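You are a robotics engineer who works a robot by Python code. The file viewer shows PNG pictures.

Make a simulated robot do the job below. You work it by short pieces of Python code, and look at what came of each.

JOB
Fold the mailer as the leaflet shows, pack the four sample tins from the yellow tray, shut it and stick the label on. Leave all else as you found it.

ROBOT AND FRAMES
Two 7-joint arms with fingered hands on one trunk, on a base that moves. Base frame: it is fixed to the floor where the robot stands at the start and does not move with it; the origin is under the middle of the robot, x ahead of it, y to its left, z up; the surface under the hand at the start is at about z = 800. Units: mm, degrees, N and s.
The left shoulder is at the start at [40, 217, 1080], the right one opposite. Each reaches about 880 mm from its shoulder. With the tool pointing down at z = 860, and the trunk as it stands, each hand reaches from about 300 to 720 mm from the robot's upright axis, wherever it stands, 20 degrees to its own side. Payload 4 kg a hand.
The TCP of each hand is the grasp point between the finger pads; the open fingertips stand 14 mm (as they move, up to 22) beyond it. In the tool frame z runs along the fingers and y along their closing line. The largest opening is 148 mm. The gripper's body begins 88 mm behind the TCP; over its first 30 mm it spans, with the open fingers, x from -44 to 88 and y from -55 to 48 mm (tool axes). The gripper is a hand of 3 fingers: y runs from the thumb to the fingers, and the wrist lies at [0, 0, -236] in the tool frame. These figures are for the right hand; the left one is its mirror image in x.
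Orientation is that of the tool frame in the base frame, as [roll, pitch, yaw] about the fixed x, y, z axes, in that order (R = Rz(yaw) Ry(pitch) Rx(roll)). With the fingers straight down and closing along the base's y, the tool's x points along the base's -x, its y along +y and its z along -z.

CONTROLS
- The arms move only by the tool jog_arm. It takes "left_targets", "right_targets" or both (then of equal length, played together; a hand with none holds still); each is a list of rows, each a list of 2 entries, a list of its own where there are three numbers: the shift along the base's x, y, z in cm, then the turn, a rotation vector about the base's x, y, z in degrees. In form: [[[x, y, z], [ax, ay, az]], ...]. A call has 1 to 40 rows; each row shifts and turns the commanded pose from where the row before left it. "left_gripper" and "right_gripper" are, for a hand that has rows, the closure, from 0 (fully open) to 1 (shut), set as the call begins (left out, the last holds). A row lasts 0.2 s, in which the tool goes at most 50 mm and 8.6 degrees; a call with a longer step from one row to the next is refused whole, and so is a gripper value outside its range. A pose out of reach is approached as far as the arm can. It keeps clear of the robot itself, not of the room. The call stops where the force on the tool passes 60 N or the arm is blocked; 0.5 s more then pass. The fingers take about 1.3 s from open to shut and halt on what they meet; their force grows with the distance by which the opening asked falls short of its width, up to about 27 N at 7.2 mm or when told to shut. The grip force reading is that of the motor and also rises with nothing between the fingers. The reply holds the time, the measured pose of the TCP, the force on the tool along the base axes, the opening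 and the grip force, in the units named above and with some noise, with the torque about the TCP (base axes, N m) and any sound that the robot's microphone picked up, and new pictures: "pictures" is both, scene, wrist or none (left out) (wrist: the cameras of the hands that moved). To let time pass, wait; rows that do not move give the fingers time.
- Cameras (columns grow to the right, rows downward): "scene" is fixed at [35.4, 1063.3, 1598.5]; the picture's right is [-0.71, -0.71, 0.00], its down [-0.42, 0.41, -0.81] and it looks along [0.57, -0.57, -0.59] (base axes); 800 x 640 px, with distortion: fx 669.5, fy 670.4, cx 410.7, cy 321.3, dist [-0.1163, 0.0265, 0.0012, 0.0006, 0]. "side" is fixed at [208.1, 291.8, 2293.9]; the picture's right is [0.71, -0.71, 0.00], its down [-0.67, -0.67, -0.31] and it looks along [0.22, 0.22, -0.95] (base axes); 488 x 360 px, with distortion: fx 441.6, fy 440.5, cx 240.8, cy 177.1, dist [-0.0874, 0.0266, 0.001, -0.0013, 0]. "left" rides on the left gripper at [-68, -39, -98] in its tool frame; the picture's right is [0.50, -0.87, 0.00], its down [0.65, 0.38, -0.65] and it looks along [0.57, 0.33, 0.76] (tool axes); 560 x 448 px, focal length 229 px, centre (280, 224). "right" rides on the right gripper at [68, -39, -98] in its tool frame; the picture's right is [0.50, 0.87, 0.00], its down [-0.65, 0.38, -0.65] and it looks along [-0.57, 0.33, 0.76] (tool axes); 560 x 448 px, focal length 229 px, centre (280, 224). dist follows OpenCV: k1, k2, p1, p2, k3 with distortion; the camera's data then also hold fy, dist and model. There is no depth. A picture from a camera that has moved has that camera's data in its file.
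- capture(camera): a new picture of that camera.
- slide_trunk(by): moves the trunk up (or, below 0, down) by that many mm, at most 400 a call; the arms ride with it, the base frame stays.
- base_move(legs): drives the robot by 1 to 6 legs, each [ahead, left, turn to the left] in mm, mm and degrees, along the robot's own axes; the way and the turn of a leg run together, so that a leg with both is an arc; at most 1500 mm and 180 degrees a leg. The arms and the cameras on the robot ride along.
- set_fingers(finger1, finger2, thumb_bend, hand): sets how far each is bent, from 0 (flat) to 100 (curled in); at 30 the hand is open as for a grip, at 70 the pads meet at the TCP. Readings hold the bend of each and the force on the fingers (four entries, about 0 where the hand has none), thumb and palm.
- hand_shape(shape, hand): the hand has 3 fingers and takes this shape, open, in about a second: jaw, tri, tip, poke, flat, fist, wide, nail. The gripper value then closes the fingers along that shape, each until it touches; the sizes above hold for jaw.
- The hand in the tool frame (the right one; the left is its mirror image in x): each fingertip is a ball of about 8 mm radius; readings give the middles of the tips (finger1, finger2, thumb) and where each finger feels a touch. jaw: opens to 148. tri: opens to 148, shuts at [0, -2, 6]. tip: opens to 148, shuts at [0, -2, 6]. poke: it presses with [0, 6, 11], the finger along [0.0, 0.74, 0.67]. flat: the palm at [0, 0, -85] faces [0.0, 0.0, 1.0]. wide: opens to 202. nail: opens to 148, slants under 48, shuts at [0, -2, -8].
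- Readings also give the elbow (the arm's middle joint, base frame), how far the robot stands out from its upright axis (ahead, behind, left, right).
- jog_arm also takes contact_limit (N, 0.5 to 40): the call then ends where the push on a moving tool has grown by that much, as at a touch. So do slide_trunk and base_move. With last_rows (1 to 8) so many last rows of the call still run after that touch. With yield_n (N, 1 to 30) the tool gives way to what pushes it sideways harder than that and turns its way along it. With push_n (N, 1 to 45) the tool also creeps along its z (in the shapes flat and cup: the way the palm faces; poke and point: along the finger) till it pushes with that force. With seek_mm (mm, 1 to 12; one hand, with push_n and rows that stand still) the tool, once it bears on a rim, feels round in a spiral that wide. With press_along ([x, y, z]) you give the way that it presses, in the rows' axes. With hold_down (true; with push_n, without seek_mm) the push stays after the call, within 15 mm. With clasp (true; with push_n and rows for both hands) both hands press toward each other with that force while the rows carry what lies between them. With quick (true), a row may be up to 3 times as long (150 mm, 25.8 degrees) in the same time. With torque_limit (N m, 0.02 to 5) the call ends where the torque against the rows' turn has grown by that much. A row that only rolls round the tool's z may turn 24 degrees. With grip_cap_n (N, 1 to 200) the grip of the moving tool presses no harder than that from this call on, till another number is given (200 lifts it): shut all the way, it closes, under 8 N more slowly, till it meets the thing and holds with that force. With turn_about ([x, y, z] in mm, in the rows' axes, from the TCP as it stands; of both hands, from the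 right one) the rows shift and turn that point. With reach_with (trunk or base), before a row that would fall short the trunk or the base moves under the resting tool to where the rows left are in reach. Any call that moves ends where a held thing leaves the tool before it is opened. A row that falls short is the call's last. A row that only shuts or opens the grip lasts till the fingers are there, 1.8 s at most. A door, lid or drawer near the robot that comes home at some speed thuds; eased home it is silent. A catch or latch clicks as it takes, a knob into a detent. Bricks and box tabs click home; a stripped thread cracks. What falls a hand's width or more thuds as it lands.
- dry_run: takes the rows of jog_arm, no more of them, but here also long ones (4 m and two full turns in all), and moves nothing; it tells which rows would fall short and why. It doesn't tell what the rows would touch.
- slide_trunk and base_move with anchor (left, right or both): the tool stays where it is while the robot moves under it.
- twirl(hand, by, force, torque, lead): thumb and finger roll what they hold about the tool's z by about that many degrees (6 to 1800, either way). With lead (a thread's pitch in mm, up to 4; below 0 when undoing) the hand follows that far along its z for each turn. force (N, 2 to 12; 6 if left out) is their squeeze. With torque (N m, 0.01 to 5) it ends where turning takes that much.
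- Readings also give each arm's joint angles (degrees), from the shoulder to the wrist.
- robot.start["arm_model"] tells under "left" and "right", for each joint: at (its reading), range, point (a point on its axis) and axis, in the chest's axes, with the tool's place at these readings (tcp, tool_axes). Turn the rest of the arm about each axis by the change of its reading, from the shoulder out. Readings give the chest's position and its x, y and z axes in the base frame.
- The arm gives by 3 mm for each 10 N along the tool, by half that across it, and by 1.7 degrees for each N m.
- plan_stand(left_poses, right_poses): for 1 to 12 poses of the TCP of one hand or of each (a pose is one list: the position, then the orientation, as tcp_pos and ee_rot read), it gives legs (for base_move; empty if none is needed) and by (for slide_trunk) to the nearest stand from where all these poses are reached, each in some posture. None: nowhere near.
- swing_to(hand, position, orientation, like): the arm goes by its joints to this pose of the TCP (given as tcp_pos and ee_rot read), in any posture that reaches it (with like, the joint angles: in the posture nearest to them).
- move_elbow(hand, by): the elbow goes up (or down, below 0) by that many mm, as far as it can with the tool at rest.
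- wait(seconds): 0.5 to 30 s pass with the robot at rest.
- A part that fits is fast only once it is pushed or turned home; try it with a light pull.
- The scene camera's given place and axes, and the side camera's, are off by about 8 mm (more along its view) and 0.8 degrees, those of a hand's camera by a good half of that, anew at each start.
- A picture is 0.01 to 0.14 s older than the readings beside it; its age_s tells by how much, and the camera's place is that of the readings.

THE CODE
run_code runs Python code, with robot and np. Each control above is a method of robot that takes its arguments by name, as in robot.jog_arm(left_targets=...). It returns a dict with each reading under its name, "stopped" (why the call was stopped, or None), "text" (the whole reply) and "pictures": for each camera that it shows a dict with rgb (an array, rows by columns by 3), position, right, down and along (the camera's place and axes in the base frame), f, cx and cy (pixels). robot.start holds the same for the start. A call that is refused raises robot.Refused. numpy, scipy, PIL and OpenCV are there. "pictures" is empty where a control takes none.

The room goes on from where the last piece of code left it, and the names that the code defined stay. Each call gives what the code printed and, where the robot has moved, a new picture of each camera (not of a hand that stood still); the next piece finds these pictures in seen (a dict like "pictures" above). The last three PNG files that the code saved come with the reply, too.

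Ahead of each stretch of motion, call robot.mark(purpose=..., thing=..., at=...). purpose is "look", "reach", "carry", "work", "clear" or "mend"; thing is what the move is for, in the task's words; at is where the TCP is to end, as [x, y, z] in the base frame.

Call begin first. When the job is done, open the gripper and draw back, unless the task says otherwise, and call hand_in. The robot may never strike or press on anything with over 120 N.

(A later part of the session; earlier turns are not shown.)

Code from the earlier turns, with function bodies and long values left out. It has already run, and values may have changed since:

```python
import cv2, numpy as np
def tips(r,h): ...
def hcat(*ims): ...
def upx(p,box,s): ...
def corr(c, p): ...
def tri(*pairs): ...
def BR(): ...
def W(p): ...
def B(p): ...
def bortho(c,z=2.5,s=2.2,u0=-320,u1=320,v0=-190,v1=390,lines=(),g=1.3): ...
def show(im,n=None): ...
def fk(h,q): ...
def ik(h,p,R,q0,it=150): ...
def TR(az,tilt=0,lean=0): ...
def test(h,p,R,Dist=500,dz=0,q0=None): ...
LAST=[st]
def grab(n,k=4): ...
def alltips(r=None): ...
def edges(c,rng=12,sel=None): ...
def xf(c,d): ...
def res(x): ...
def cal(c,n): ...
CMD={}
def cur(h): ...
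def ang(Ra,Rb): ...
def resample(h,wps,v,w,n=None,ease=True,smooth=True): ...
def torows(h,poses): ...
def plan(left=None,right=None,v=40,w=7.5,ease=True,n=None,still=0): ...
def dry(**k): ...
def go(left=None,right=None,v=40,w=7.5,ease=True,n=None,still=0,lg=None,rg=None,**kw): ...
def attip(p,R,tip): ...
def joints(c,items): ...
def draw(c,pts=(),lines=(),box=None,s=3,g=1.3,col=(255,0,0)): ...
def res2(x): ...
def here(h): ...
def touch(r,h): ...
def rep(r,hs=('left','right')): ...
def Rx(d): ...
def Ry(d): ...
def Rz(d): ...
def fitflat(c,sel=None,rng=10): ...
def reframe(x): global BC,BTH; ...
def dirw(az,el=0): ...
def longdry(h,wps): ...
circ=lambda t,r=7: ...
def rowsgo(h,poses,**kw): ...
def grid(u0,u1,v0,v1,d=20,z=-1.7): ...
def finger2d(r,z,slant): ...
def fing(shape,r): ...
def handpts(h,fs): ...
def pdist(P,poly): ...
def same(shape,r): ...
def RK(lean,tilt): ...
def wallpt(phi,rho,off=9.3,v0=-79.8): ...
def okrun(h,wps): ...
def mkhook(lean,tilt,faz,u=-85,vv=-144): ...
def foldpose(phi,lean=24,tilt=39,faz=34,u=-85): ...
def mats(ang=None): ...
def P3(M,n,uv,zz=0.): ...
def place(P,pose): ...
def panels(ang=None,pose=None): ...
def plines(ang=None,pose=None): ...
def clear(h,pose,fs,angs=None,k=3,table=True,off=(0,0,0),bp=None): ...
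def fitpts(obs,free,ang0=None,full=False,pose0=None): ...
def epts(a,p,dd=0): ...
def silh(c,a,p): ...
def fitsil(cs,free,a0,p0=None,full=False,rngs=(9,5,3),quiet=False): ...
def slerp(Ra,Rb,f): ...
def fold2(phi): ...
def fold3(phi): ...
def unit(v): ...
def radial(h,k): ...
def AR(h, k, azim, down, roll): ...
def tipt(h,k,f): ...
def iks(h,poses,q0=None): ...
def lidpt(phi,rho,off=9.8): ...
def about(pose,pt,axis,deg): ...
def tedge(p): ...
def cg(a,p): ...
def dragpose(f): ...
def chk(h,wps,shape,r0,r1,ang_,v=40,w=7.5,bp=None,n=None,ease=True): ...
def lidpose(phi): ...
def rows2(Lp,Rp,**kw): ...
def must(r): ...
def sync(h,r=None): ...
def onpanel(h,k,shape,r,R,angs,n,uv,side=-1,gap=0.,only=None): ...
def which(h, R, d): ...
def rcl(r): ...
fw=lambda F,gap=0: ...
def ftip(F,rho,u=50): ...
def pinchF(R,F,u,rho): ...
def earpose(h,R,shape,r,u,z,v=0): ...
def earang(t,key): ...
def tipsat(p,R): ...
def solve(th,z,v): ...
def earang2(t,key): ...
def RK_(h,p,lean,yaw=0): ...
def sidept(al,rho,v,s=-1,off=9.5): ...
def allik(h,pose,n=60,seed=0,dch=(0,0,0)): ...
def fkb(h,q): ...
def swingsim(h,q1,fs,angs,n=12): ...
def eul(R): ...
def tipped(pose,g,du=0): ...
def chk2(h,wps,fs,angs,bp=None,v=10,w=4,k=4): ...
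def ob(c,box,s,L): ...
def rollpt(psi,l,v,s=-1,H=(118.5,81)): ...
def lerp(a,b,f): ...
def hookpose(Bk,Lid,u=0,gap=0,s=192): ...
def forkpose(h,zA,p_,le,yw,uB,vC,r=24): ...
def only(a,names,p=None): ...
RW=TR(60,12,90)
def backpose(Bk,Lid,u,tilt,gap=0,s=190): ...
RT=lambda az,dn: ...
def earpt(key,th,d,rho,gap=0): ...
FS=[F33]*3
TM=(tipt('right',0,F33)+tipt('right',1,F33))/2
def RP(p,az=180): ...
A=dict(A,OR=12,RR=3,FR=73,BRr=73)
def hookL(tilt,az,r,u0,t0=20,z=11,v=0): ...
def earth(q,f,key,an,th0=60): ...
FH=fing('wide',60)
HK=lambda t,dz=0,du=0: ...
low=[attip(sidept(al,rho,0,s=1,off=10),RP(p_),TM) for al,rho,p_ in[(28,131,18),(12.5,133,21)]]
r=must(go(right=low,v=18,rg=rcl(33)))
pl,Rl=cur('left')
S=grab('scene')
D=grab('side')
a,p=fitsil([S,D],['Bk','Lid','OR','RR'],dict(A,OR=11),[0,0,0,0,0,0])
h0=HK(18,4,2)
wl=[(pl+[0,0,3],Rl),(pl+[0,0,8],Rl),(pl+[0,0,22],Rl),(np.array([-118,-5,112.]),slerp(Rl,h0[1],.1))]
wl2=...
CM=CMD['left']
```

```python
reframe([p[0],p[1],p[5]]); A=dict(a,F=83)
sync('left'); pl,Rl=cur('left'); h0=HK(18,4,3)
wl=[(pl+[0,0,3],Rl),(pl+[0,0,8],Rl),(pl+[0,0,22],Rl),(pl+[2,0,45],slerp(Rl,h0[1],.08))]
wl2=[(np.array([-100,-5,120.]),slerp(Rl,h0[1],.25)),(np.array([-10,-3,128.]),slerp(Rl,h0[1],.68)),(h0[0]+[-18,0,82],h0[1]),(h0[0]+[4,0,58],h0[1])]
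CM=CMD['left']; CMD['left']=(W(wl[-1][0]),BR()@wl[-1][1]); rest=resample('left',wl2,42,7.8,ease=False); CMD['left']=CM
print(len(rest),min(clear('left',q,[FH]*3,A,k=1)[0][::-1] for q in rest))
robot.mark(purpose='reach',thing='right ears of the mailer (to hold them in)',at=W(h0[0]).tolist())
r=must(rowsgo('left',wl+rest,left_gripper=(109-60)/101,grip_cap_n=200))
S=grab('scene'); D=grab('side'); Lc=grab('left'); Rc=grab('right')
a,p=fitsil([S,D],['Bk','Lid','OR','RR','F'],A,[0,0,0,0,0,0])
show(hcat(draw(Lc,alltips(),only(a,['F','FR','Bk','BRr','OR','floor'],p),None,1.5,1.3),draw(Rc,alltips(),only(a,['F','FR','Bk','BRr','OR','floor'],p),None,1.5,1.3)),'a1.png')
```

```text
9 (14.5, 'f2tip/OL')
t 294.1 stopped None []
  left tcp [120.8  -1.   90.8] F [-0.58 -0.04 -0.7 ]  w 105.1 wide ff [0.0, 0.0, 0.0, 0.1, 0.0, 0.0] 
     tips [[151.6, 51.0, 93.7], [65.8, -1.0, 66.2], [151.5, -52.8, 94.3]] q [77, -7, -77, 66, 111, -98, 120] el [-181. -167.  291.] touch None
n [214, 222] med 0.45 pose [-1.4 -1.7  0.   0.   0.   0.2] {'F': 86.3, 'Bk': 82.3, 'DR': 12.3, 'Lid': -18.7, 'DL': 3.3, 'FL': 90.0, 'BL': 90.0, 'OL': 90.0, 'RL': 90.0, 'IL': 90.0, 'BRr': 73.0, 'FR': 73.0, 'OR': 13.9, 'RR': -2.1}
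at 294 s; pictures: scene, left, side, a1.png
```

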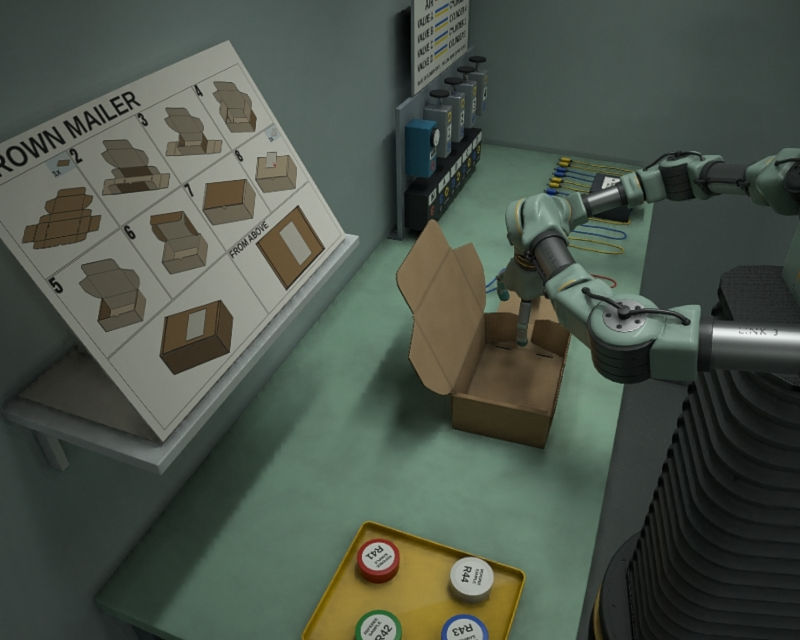

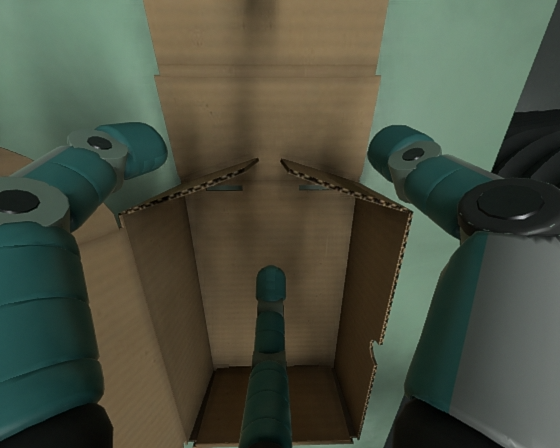

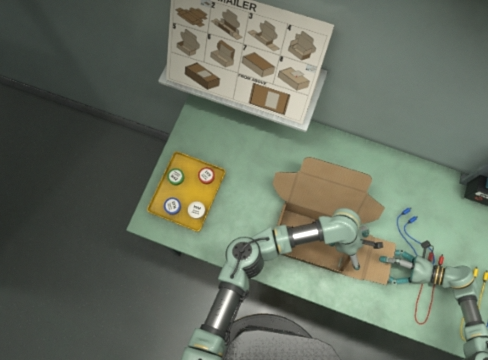

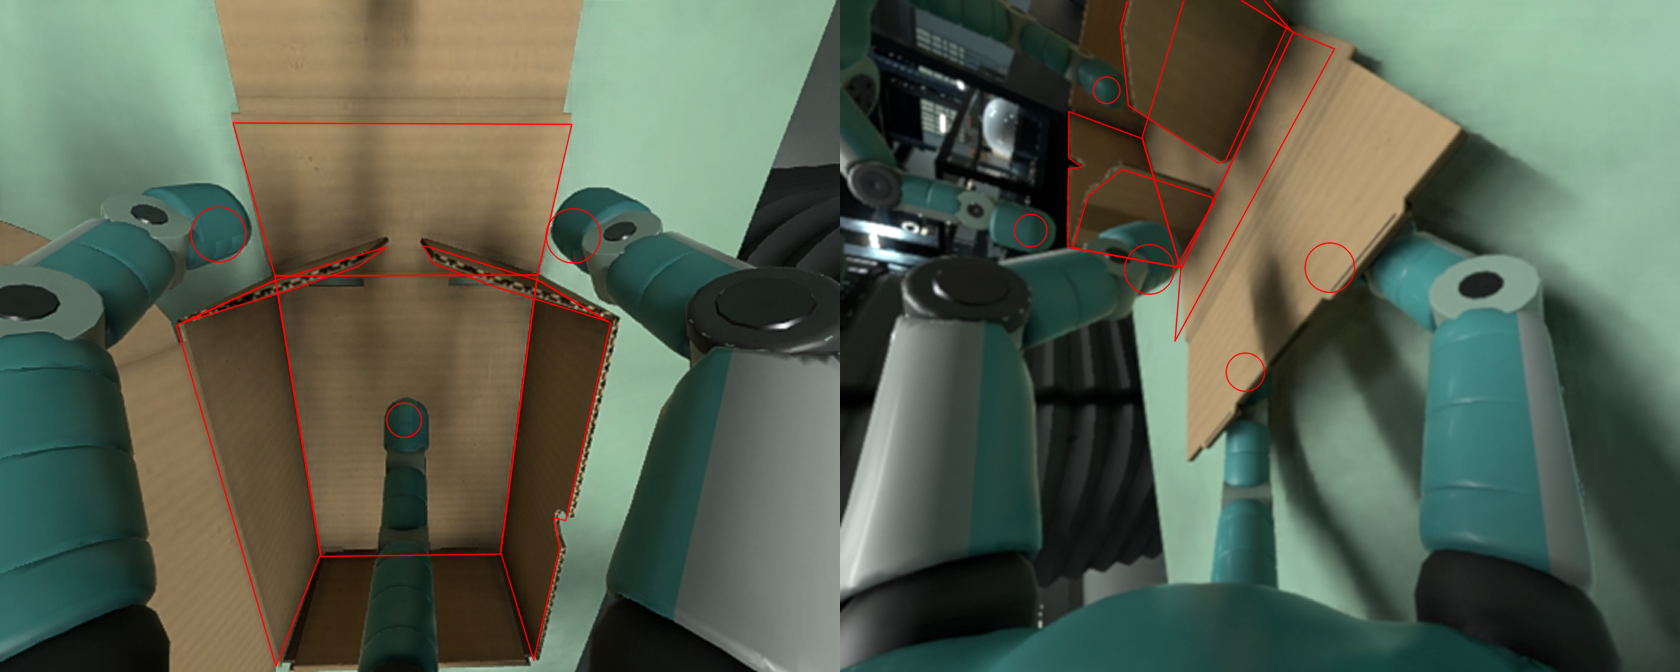

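```python
reframe([p[0],p[1],p[5]]); A=dict(a,F=85,Bk=84,Lid=-20.5,OR=12,RR=3); sync('left'); sync('right')
h0=HK(18,2,3)
r=must(go(left=[(h0[0]+[3,0,25],h0[1]),h0],v=18))
Lp=[HK(18,0,3)]*3+[HK(t,0,3) for t in (19,21.5,25,29,33,36.5,38.5,39)]
robot.mark(purpose='work',thing='press the floor and hold the right ears in',at=W(Lp[-1][0]).tolist())
r=must(rowsgo('left',Lp,push_n=9,press_along=[0,0,-1],hold_down=True))
S=grab('scene'); D=grab('side'); Lc=grab('left'); Rc=grab('right')
a,p=fitsil([S,D],['Bk','Lid','OR','F'],dict(A,FR=95,BRr=95),[0,0,0,0,0,0])
show(hcat(draw(Lc,alltips(),only(a,['F','FR','Bk','BRr','OR','floor'],p),None,1.5,1.3),draw(Rc,alltips(),only(a,['F','FR','Bk','BRr','OR','floor'],p),None,1.5,1.3)),'a1.png')
```

```text
t 295.6 stopped None []
  left tcp [121.   -0.8  40.1] F [ 0.44 -0.45 -0.1 ]  w 105.1 wide ff [0.1, 0.1, 0.0, 0.1, 0.1, 0.0] 
     tips [[151.7, 51.2, 43.2], [66.0, -0.8, 15.7], [151.9, -52.6, 43.2]] q [72, -7, -78, 64, 105, -94, 116] el [-176. -171.  259.] touch None
t 298.4 stopped None []
  left tcp [105.8   0.5  48.7] F [-1.75 -0.11 13.  ]  w 102.1 wide ff [0.3, 12.6, 0.0, 0.0, 0.4, 0.0] 
     tips [[133.2, 52.7, 62.0], [65.2, -0.0, 8.7], [134.2, -51.2, 61.8]] q [63, 4, -68, 73, 105, -82, 103] el [-245. -195.  211.] touch [(0, [119.1, 58.7, 72.0], [-14.1, 6.0, 10.0]), (1, [68.2, -0.5, 0.6], [3.0, -0.5, -8.1]), (2, [117.8, -54.5, 72.8], [-16.4, -3.4, 10.9])]
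n [154, 270] med 0.32 pose [ 0.7  1.6  0.   0.   0.  -0. ] {'F': 83.4, 'Bk': 83.9, 'DR': 12.3, 'Lid': -20.3, 'DL': 3.3, 'FL': 90.0, 'BL': 90.0, 'OL': 90.0, 'RL': 90.0, 'IL': 90.0, 'BRr': 95.0, 'FR': 95.0, 'OR': 10.6, 'RR': 3.0}
at 298 s; pictures: scene, left, side, a1.png
```

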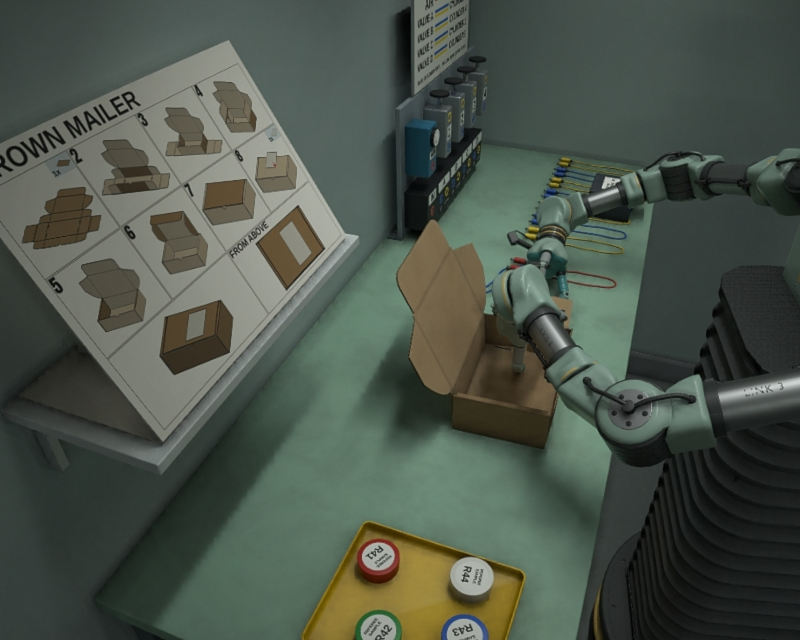

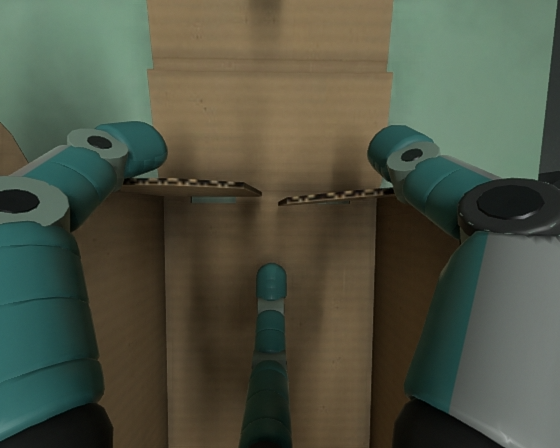

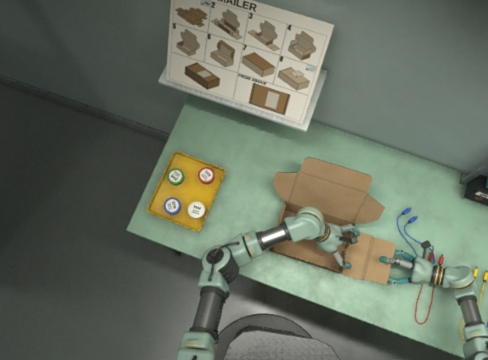

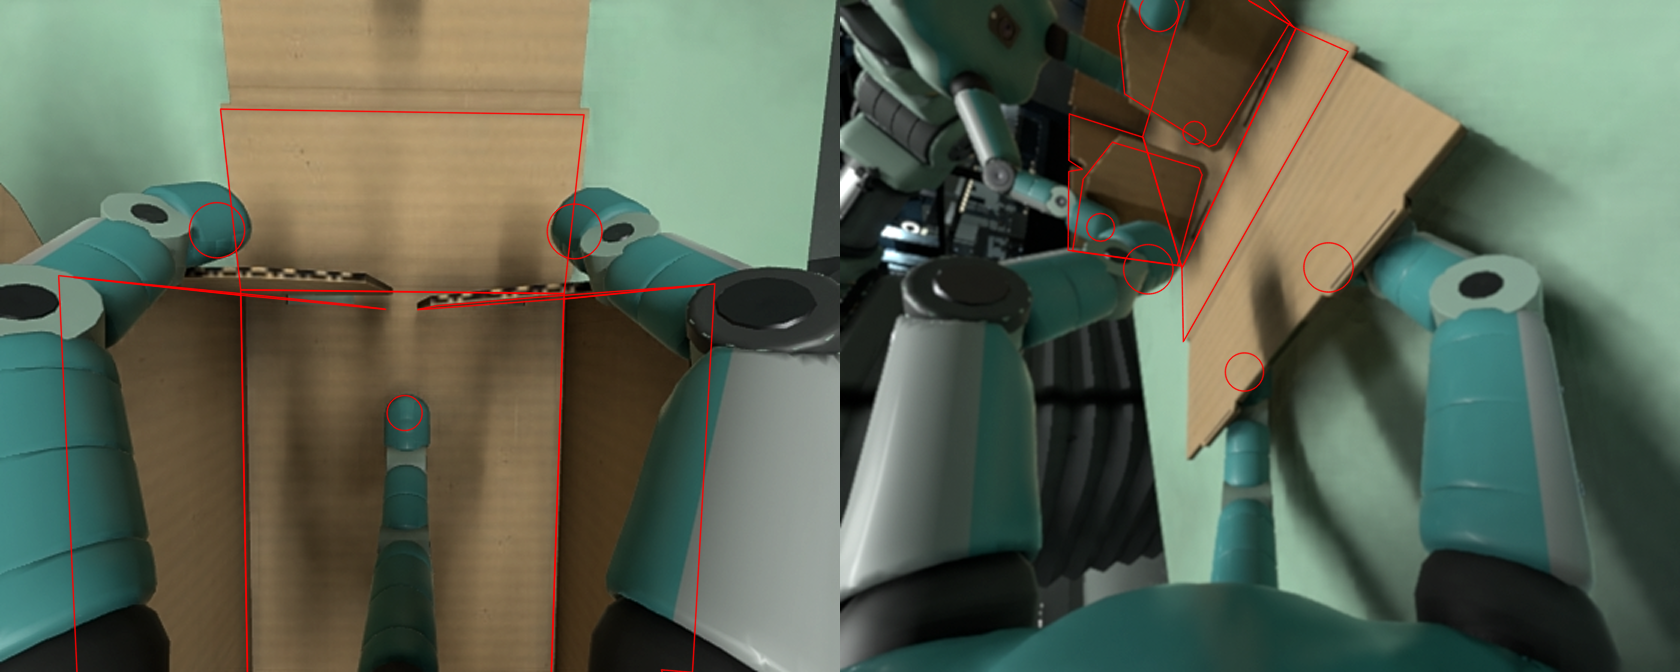

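```python
reframe([p[0]/2,p[1]/2,p[5]]); A=dict(a,F=84)
rs=[attip(sidept(al,rho,0,s=1,off=10),RP(p_),TM) for al,rho,p_ in[(24,131,19),(40,129,14),(55,127,9),(68,125,4)]]
robot.mark(purpose='work',thing='raise the right side wall',at=W(rs[-1][0]).tolist())
r=must(go(right=rs,v=17,rg=rcl(33),still=2)); rep(r,['left'])
S=grab('scene'); D=grab('side'); Lc=grab('left')
a,p=fitsil([S,D],['Bk','Lid','OR','RR'],dict(A,OR=62,RR=12),[0,0,0,0,0,0])
show(hcat(draw(Lc,alltips(),only(a,['F','FR','Bk','BRr','OR','IR','floor'],p),None,1.5,1.3),draw(D,alltips(),plines(a,p),(260,140,440,300),4.2,1.2)),'a1.png')
```

```text
t 301.1 stopped None []
  right tcp [181.4   0.3 128.7] F [ 0.82 -0.28 -0.22] mean w 48.8 jaw ff [0.1, 1.2, 0.0, 0.0, 0.1, 0.0] 
     tips [[176.6, 28.7, 111.8], [175.9, -28.7, 111.8], [173.1, -0.2, 161.3]] q [42, 60, -57, 82, -39, 74, -124] el [ 509. -258.  224.] touch [(1, [166.1, -30.1, 116.7], [-9.8, -1.4, 4.9])]
t 301.1 stopped None []
  left tcp [107.5  -2.1  52.4] F [2.02 0.45 8.57] mean w 104.1 wide ff [0.0, 8.1, 0.0, 0.0, 0.1, 0.0] 
     tips [[134.7, 50.0, 66.4], [64.1, -1.2, 9.6], [135.5, -53.8, 65.9]] q [63, 4, -68, 74, 105, -81, 103] el [-246. -197.  209.] touch [(1, [67.0, -4.9, 1.3], [3.0, -3.7, -8.3])]
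n [161, 256] med 0.35 pose [0.4 1.4 0.  0.  0.  0.2] {'F': 84.0, 'Bk': 84.6, 'DR': 12.3, 'Lid': -21.2, 'DL': 3.3, 'FL': 90.0, 'BL': 90.0, 'OL': 90.0, 'RL': 90.0, 'IL': 90.0, 'BRr': 95.0, 'FR': 95.0, 'OR': 61.8, 'RR': 15.8}
at 301 s; pictures: scene, right, left, side, a1.png
```

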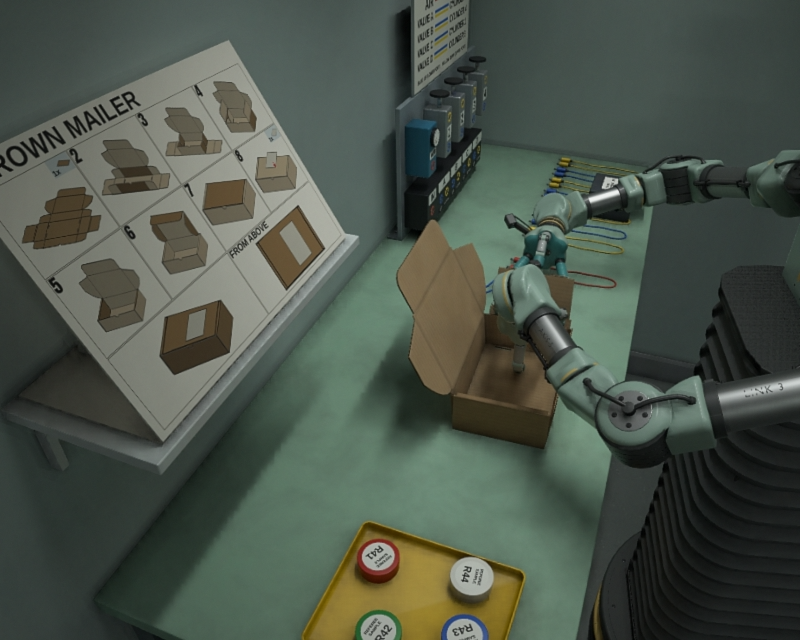

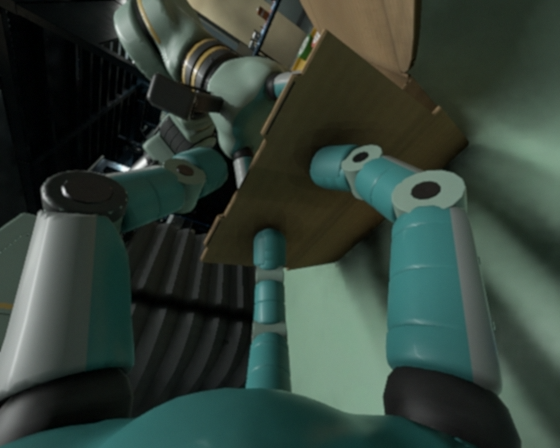

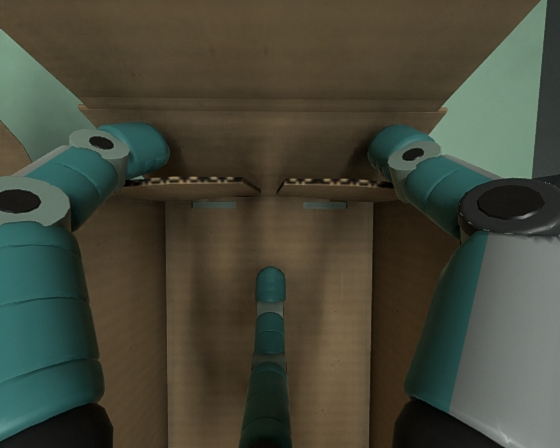

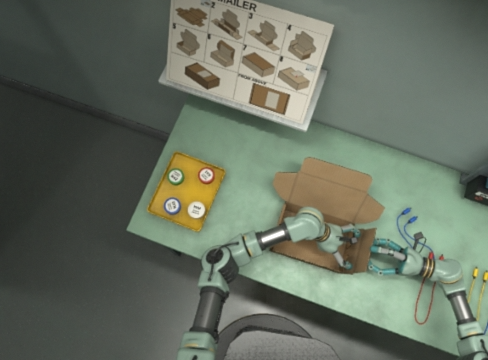

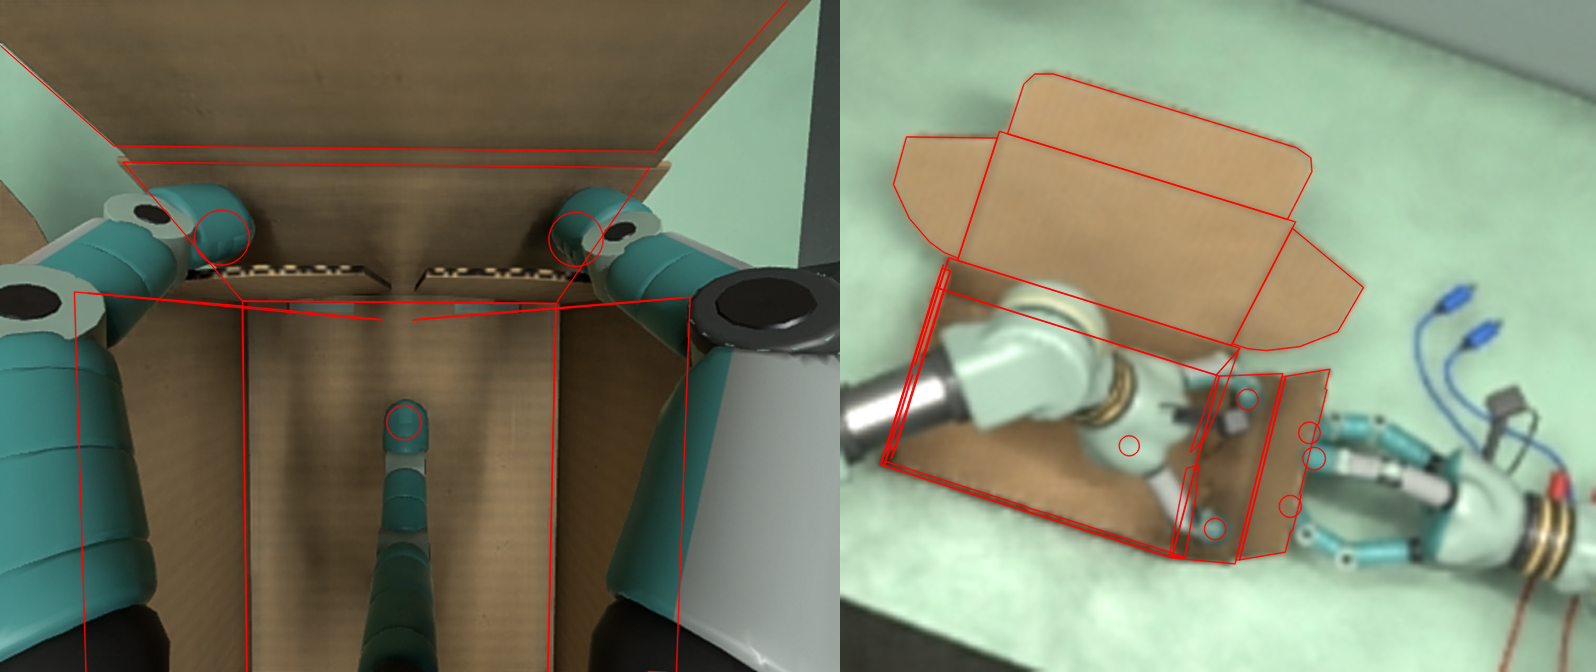

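```python
A=dict(a,FR=84,BRr=84)
F35=fing('wide',35); hp=hookL(28,120,35,-48,28,z=12.5)
print(hp[0].round(),clear('left',hp,[F35]*3,dict(A,OR=90,RR=60,IR=30,FR=90,BRr=90),k=8))
bo=attip(sidept(57,127,0,s=1,off=10),RP(8),TM)
robot.mark(purpose='work',thing='right side wall (ease the push while the holding hand moves)',at=W(bo[0]).tolist())
r=must(go(right=[bo],v=12,rg=rcl(33),still=2))
sync('left'); pl,Rl=cur('left')
wl=[(pl+[0,0,10],Rl),(pl+[-2,0,26],Rl),(pl+[-25,0,34],Rl),(pl+[-65,0,28],slerp(Rl,hp[1],.4)),(hp[0]+[12,0,24],slerp(Rl,hp[1],.85)),(hp[0]+[2,0,8],hp[1]),hp]
print([clear('left',q,[FH if i<3 else F35]*3,dict(A,OR=55,RR=6),k=1)[0] for i,q in enumerate(wl)],okrun('left',wl))
```

```text
[-20.  -0.  34.] [('f1tip/floor', 2.5), ('f1p/RL', 4.6), ('f1p/IL', 4.6), ('f1tip/table', 5.7), ('f1m/IL', 9.6), ('f1d/floor', 10.0), ('f1p/OL', 11.1), ('f1m/floor', 12.7)]
t 302.4 stopped None []
  right tcp [201.1  -0.3 118.6] F [ 0.87  0.26 -0.13] mean w 50.0 jaw ff [0.3, 0.2, 0.1, 0.0, 0.0, 0.0] 
     tips [[197.7, 27.1, 101.7], [196.9, -28.0, 101.7], [190.6, -0.9, 150.5]] q [43, 62, -58, 80, -42, 76, -124] el [ 513. -259.  235.] touch [(0, [188.6, 29.4, 104.6], [-9.1, 2.3, 2.9])]
[('f0tip/BRr', 2.3), ('f2tip/FR', 11.4), ('f2tip/FR', 17.8), ('f2m/F', 39.2), ('f1p/RL', 18.7), ('f1p/RL', 7.8), ('f1tip/floor', 2.5)] OK
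at 302 s; pictures: scene, right, side
```

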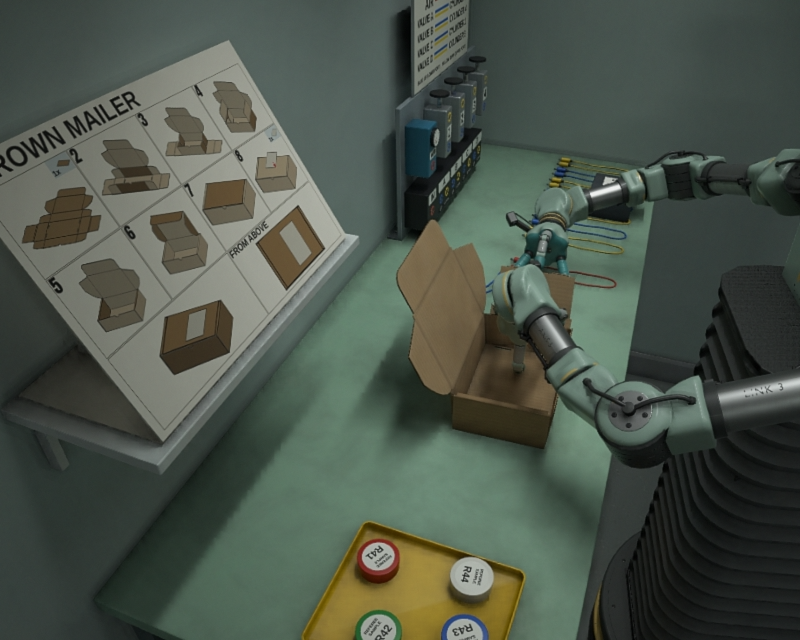

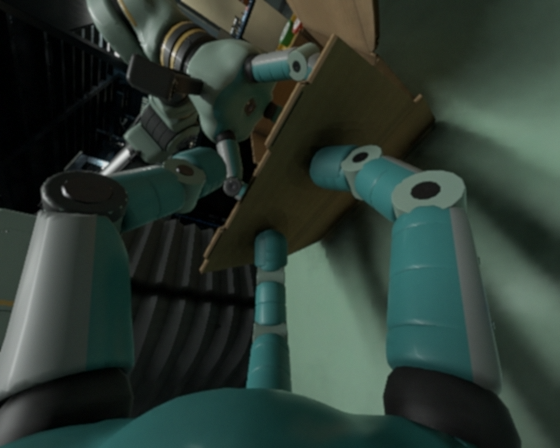

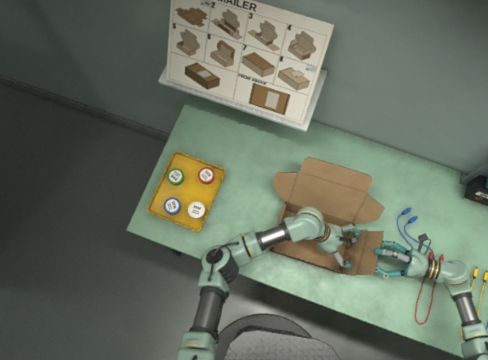

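```python
hp=hookL(26,120,35,-44,26,z=12.5)
wl=[(pl+[1,0,9],Rl),(pl+[0,0,22],Rl),(pl+[-6,0,32],Rl)]
wl2=[(pl+[-30,0,35],Rl),(pl+[-68,0,28],slerp(Rl,hp[1],.4)),(hp[0]+[18,0,26],slerp(Rl,hp[1],.8)),(hp[0]+[3,0,9],hp[1]),hp]
robot.mark(purpose='reach',thing='floor of the mailer (hold it down)',at=W(hp[0]).tolist())
must(rowsgo('left',wl,left_gripper=(109-60)/101))
must(rowsgo('left',wl2,left_gripper=(109-35)/101))
robot.mark(purpose='work',thing='hold the mailer down by its floor',at=W(hp[0]).tolist())
r=must(go(left=here('left'),n=5,push_n=13,press_along=[0,0,-1],hold_down=True)); rep(r,['right'])
S=grab('scene'); D=grab('side'); Lc=grab('left')
a,p=fitsil([S,D],['Bk','Lid','OR','RR','F'],dict(A,OR=53,RR=8),[0,0,0,0,0,0])
show(hcat(draw(S,alltips(),plines(a,p),(400,200,620,460),2.58,1.4),draw(D,alltips(),plines(a,p),(260,140,440,300),4.2,1.2)),'a1.png')
```

```text
t 303.8 stopped None []
  left tcp [98.8 -2.1 79.3] F [-0.44  0.45 -0.3 ]  w 106.7 wide ff [0.0, 0.1, 0.0, 0.0, 0.1, 0.0] 
     tips [[125.9, 50.1, 93.3], [54.0, -2.4, 36.5], [126.9, -53.8, 92.9]] q [65, 5, -68, 76, 108, -83, 106] el [-254. -196.  224.] touch None
t 305.3 stopped None []
  left tcp [-19.3  -0.6  31.2] F [0.   0.22 0.2 ]  w 55.2 wide ff [0.1, 0.0, 0.0, 0.0, 0.1, 0.0] 
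     tips [[-0.0, 31.7, 33.3], [-47.7, -0.9, 10.1], [-0.5, -31.3, 34.3]] q [67, 15, -72, 79, 110, -90, 105] el [-315. -206.  233.] touch None
t 307.0 stopped None []
  left tcp [-21.6  -0.1  25.7] F [-3.17 -1.04  9.35] mean w 53.8 wide ff [0.1, 15.0, 0.0, 0.0, 0.0, 0.0] 
     tips [[-4.7, 30.1, 27.5], [-46.9, -1.7, 8.9], [-2.3, -31.3, 28.4]] q [66, 15, -73, 78, 109, -90, 104] el [-313. -205.  228.] touch [(1, [-45.1, 0.2, 1.4], [1.8, 1.8, -7.5])]
t 307.0 stopped None []
  right tcp [200.5  -0.2 118.3] F [0.24 0.11 0.35] mean w 50.4 jaw ff [0.1, 0.0, 0.0, 0.0, 0.0, 0.1] 
     tips [[197.1, 27.5, 100.4], [196.1, -28.8, 101.3], [190.0, -0.8, 150.2]] q [43, 62, -58, 80, -42, 77, -125] el [ 514. -258.  233.] touch None
n [83, 158] med 0.39 pose [-27.   -0.3   0.    0.    0.   -0.1] {'F': 82.4, 'Bk': 66.2, 'DR': 12.3, 'Lid': 4.9, 'DL': 3.3, 'FL': 90.0, 'BL': 90.0, 'OL': 90.0, 'RL': 90.0, 'IL': 90.0, 'BRr': 84.0, 'FR': 84.0, 'OR': 16.6, 'RR': 52.1}
at 307 s; pictures: scene, left, side, a1.png
```

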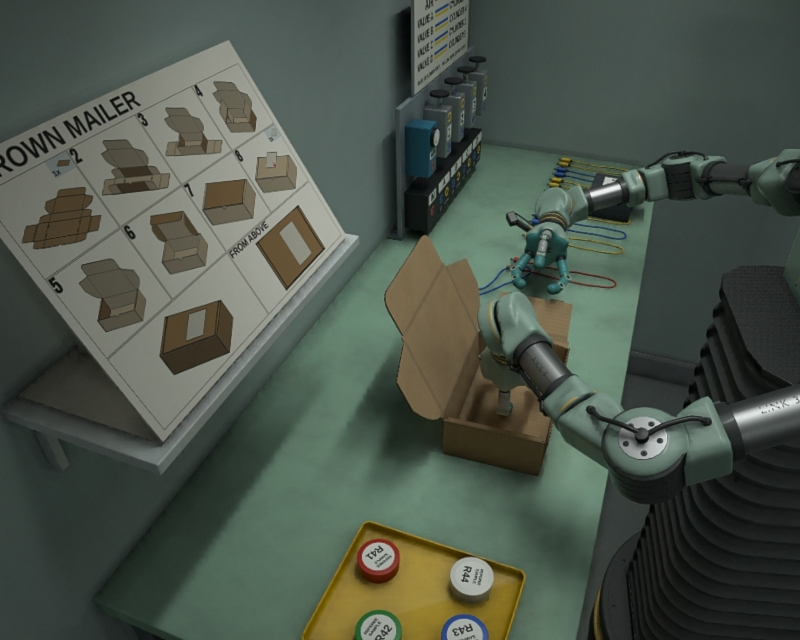

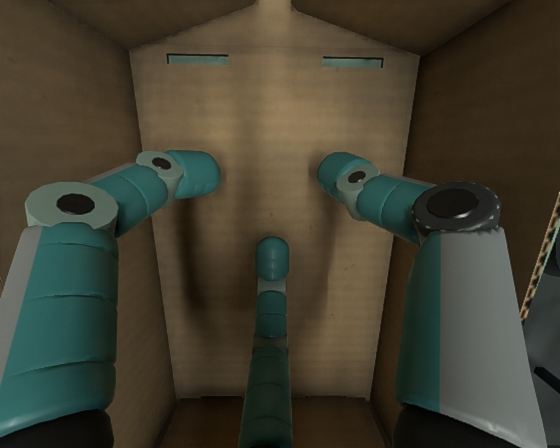

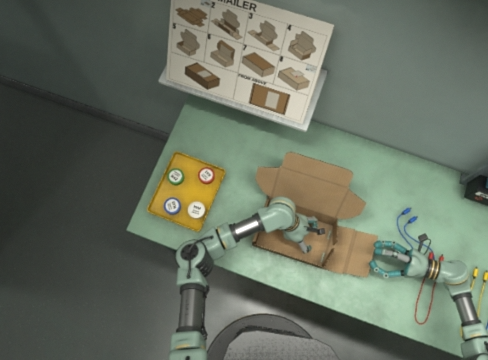

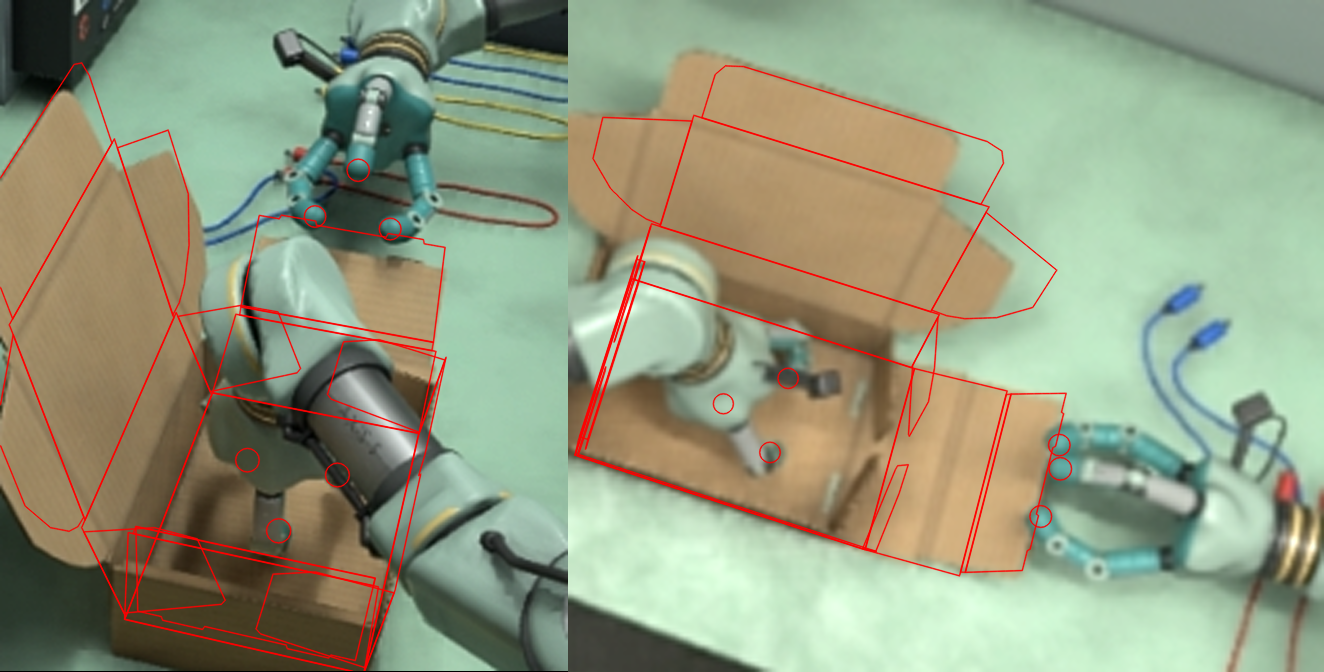

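```python
Rc=grab('right')
a,p=fitsil([S,D],['Bk','Lid','OR','RR','F'],dict(A,OR=22,RR=6,FR=73,BRr=73),[-62,0,0,0,0,0],rngs=(12,9,5,3))
show(hcat(draw(S,alltips(),plines(a,p),(380,220,600,480),2.58,1.4),draw(D,alltips(),plines(a,p),(240,140,420,300),4.2,1.2)),'a1.png')
show(hcat(draw(Lc,alltips(),only(a,['F','FR','Bk','BRr','OR','floor'],p),None,1.5,1.3),draw(Rc,alltips(),only(a,['F','FR','Bk','BRr','OR','IR','floor'],p),None,1.5,1.3)),'a2.png')
```

```text
n [172, 257] med 0.38 pose [-58.   -0.9   0.    0.    0.   -0.3] {'F': 84.2, 'Bk': 83.6, 'DR': 12.3, 'Lid': -19.6, 'DL': 3.3, 'FL': 90.0, 'BL': 90.0, 'OL': 90.0, 'RL': 90.0, 'IL': 90.0, 'BRr': 73.0, 'FR': 73.0, 'OR': 25.2, 'RR': 6.9}
at 307 s; pictures: a1.png, a2.png
```

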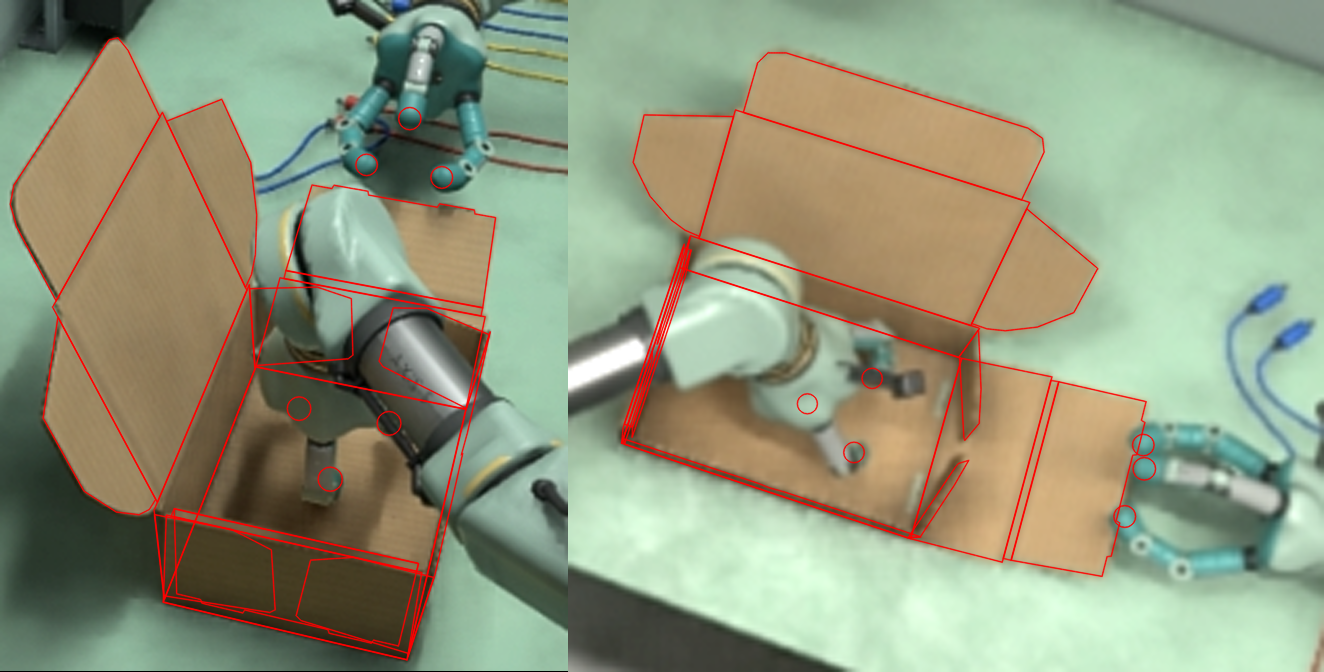

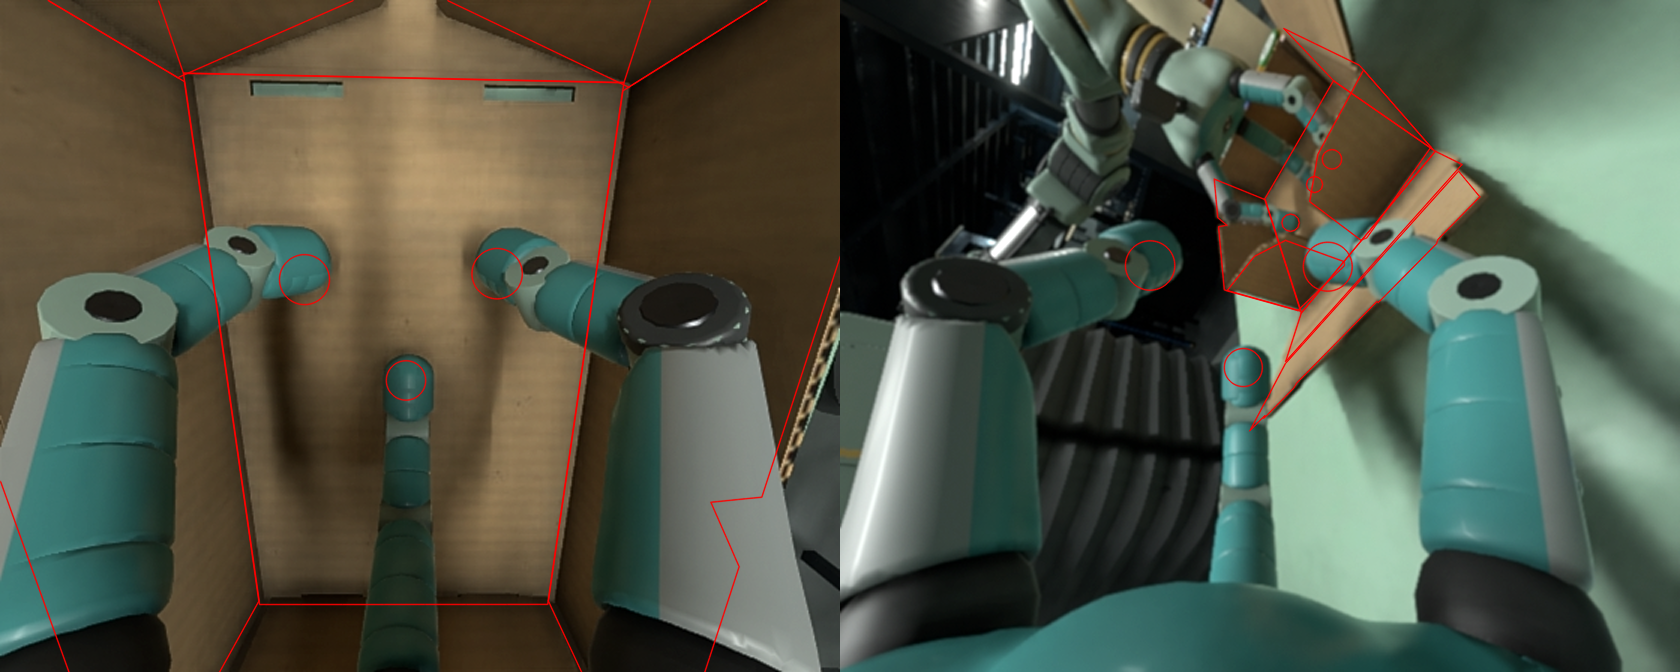

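```python
reframe([p[0],p[1],p[5]]); A=dict(a); sync('left'); sync('right')
pl,Rl=cur('left'); hp=hookL(26,120,35,-42,26,z=12.5); print(pl,hp[0],B(tips(LAST[0],'right')).round(1))
Lp=[(pl+[0,0,8],Rl),(pl+[-6,0,18],Rl),((pl+hp[0])/2+[0,0,16],hp[1]),(hp[0]+[8,0,10],hp[1]),(hp[0]+[1,0,4],hp[1]),hp,hp]
Rp=[attip(x,RP(p_),TM) for x,p_ in [([265,0,96],9),([274,0,80],11),([273,0,62],13),([262,0,52],15),([246,0,50],16),([237,0,52],17),([234,0,54],17)]]
print([clear('right',q,FS,A,k=1)[0] for q in Rp],[clear('left',q,[F35]*3,A,k=1)[0] for q in Lp])
robot.mark(purpose='mend',thing='floor of the mailer (hold) and right side panel (fingers under it again)',at=W(hp[0]).tolist())
must(rows2(Lp,Rp,left_gripper=(109-35)/101,right_gripper=rcl(33)))
robot.mark(purpose='work',thing='hold the mailer down by its floor',at=W(hp[0]).tolist())
r=must(go(left=here('left'),n=5,push_n=14,press_along=[0,0,-1],hold_down=True)); rep(r,['right'])
S=grab('scene'); D=grab('side')
a,p=fitsil([S,D],['Bk','Lid','OR','RR','F'],A,[0,0,0,0,0,0])
```

```text
[38.12  1.43 21.36] [-13.17  -0.    33.24] [[254.9  29.9 100.4]
 [254.2 -26.4 101.3]
 [248.    1.5 150.2]]
[('f0tip/IR', 11.7), ('f1tip/IR', 6.9), ('f0tip/IR', 10.5), ('f0tip/IR', 12.3), ('f0tip/IR', 5.5), ('f0tip/IR', -1.0), ('f0tip/IR', -4.3)] [('f1tip/floor', -1.3), ('f1tip/floor', 8.7), ('f1tip/floor', 12.6), ('f1tip/floor', 12.5), ('f1tip/floor', 6.5), ('f1tip/floor', 2.5), ('f1tip/floor', 2.5)]
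t 308.8 stopped None []
  left tcp [-12.6  -1.5  31.5] F [-0.22  0.    0.5 ]  w 53.8 wide ff [0.0, 0.0, 0.0, 0.0, 0.0, 0.1] 
     tips [[4.5, 28.5, 33.4], [-42.5, -0.8, 10.0], [5.3, -31.4, 34.1]] q [66, 21, -72, 80, 113, -92, 100] el [-290. -222.  235.] touch None
  right tcp [234.3   0.3  72.3] F [-0.27 -0.53 -0.2 ]  w 50.4 jaw ff [0.1, 0.4, 0.0, 0.1, 0.0, 0.0] 
     tips [[233.6, 28.0, 54.0], [233.3, -28.6, 54.8], [218.9, -0.1, 102.2]] q [44, 60, -62, 83, -49, 68, -117] el [ 567. -249.  227.] touch None
t 310.5 stopped None []
  left tcp [-13.1  -1.8  24.4] F [-2.84 -0.66  9.31] mean w 52.0 wide ff [0.0, 14.0, 0.0, 0.0, 0.0, 0.0] 
     tips [[4.1, 28.2, 26.3], [-37.2, -1.6, 7.9], [4.8, -31.7, 26.7]] q [66, 21, -72, 80, 112, -91, 99] el [-293. -221.  231.] touch [(1, [-35.3, -2.6, 0.5], [1.9, -1.0, -7.4])]
t 310.5 stopped None []
  right tcp [234.1   0.4  72.4] F [ 0.4  -0.04 -0.28] mean w 50.5 jaw ff [0.2, 0.1, 0.0, 0.0, 0.0, 0.1] 
     tips [[233.4, 28.1, 54.1], [233.1, -28.5, 54.8], [218.7, -0.1, 102.3]] q [44, 60, -62, 82, -49, 68, -117] el [ 567. -248.  225.] touch [(0, [229.3, 28.4, 60.1], [-4.1, 0.3, 6.0])]
n [198, 254] med 0.36 pose [-3.6  0.7  0.   0.   0.  -0.5] {'F': 85.2, 'Bk': 83.5, 'DR': 12.3, 'Lid': -19.4, 'DL': 3.3, 'FL': 90.0, 'BL': 90.0, 'OL': 90.0, 'RL': 90.0, 'IL': 90.0, 'BRr': 73.0, 'FR': 73.0, 'OR': 26.3, 'RR': 6.2}
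at 310 s; pictures: scene, right, left, side
```

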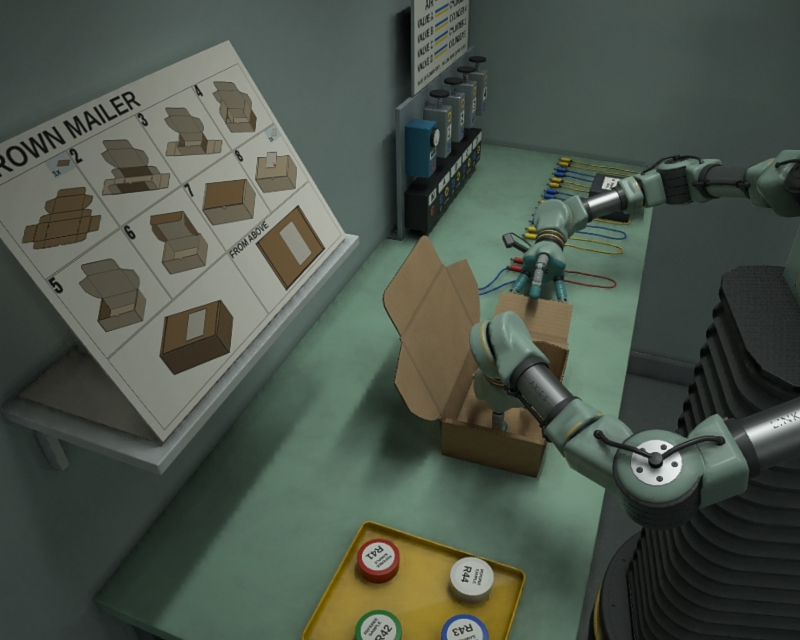

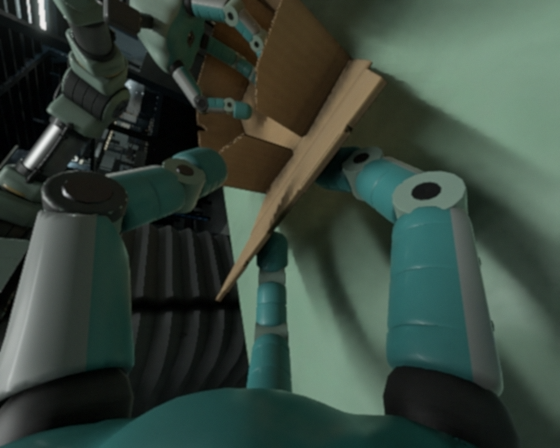

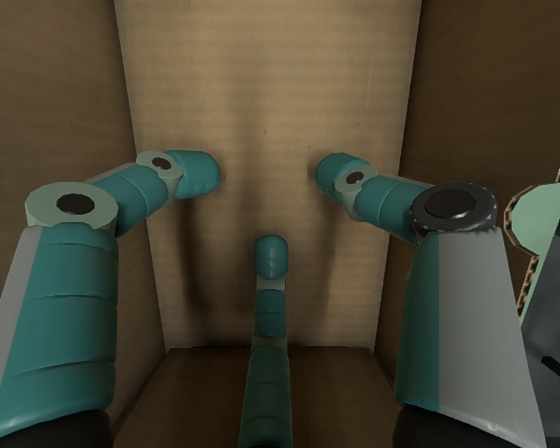

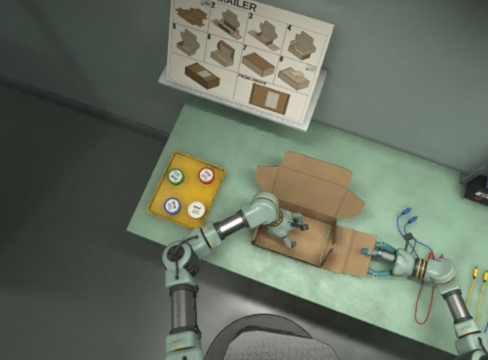

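```python
reframe([p[0],p[1],p[5]]); A=dict(a)
rs=[attip(sidept(al,rho,0,s=1,off=10),RP(p_),TM) for al,rho,p_ in[(38,126,14),(47,124,11)]]
robot.mark(purpose='work',thing='raise the right side wall',at=W(rs[-1][0]).tolist())
r=must(go(right=rs,v=12,rg=rcl(33),still=2)); rep(r,['left'])
S=grab('scene'); D=grab('side'); Rc=grab('right')
a,p=fitsil([S,D],['Bk','Lid','OR','RR'],dict(A,OR=37,RR=20),[0,0,0,0,0,0])
show(hcat(draw(S,alltips(),plines(a,p),(380,220,600,480),2.58,1.4),draw(D,alltips(),plines(a,p),(240,140,420,300),4.2,1.2)),'a1.png')
```

```text
t 312.7 stopped None []
  right tcp [215.2  -0.6 102.3] F [ 0.68 -0.06 -0.28] mean w 50.1 jaw ff [0.6, 0.0, 0.1, 0.0, 0.0, 0.0] 
     tips [[211.1, 28.1, 85.3], [212.4, -29.5, 85.0], [203.1, -1.0, 133.6]] q [42, 59, -58, 86, -45, 65, -116] el [ 567. -242.  222.] touch [(0, [201.1, 30.6, 88.7], [-10.0, 2.5, 3.5])]
t 312.7 stopped None []
  left tcp [-7.  -2.1 29.3] F [ 1.97 -1.71 15.9 ] mean w 53.1 wide ff [0.1, 15.0, 0.1, 0.0, 0.0, 0.1] 
     tips [[9.8, 28.1, 31.3], [-35.7, -2.3, 8.1], [11.1, -31.9, 31.9]] q [66, 21, -72, 80, 112, -91, 100] el [-285. -222.  232.] touch [(1, [-31.3, -3.9, 1.0], [4.4, -1.6, -7.1])]
n [195, 253] med 0.37 pose [-0.2 -0.3  0.   0.   0.   0.1] {'F': 85.2, 'Bk': 83.4, 'DR': 12.3, 'Lid': -19.4, 'DL': 3.3, 'FL': 90.0, 'BL': 90.0, 'OL': 90.0, 'RL': 90.0, 'IL': 90.0, 'BRr': 73.0, 'FR': 73.0, 'OR': 45.2, 'RR': 5.8}
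at 313 s; pictures: scene, right, left, side, a1.png
```

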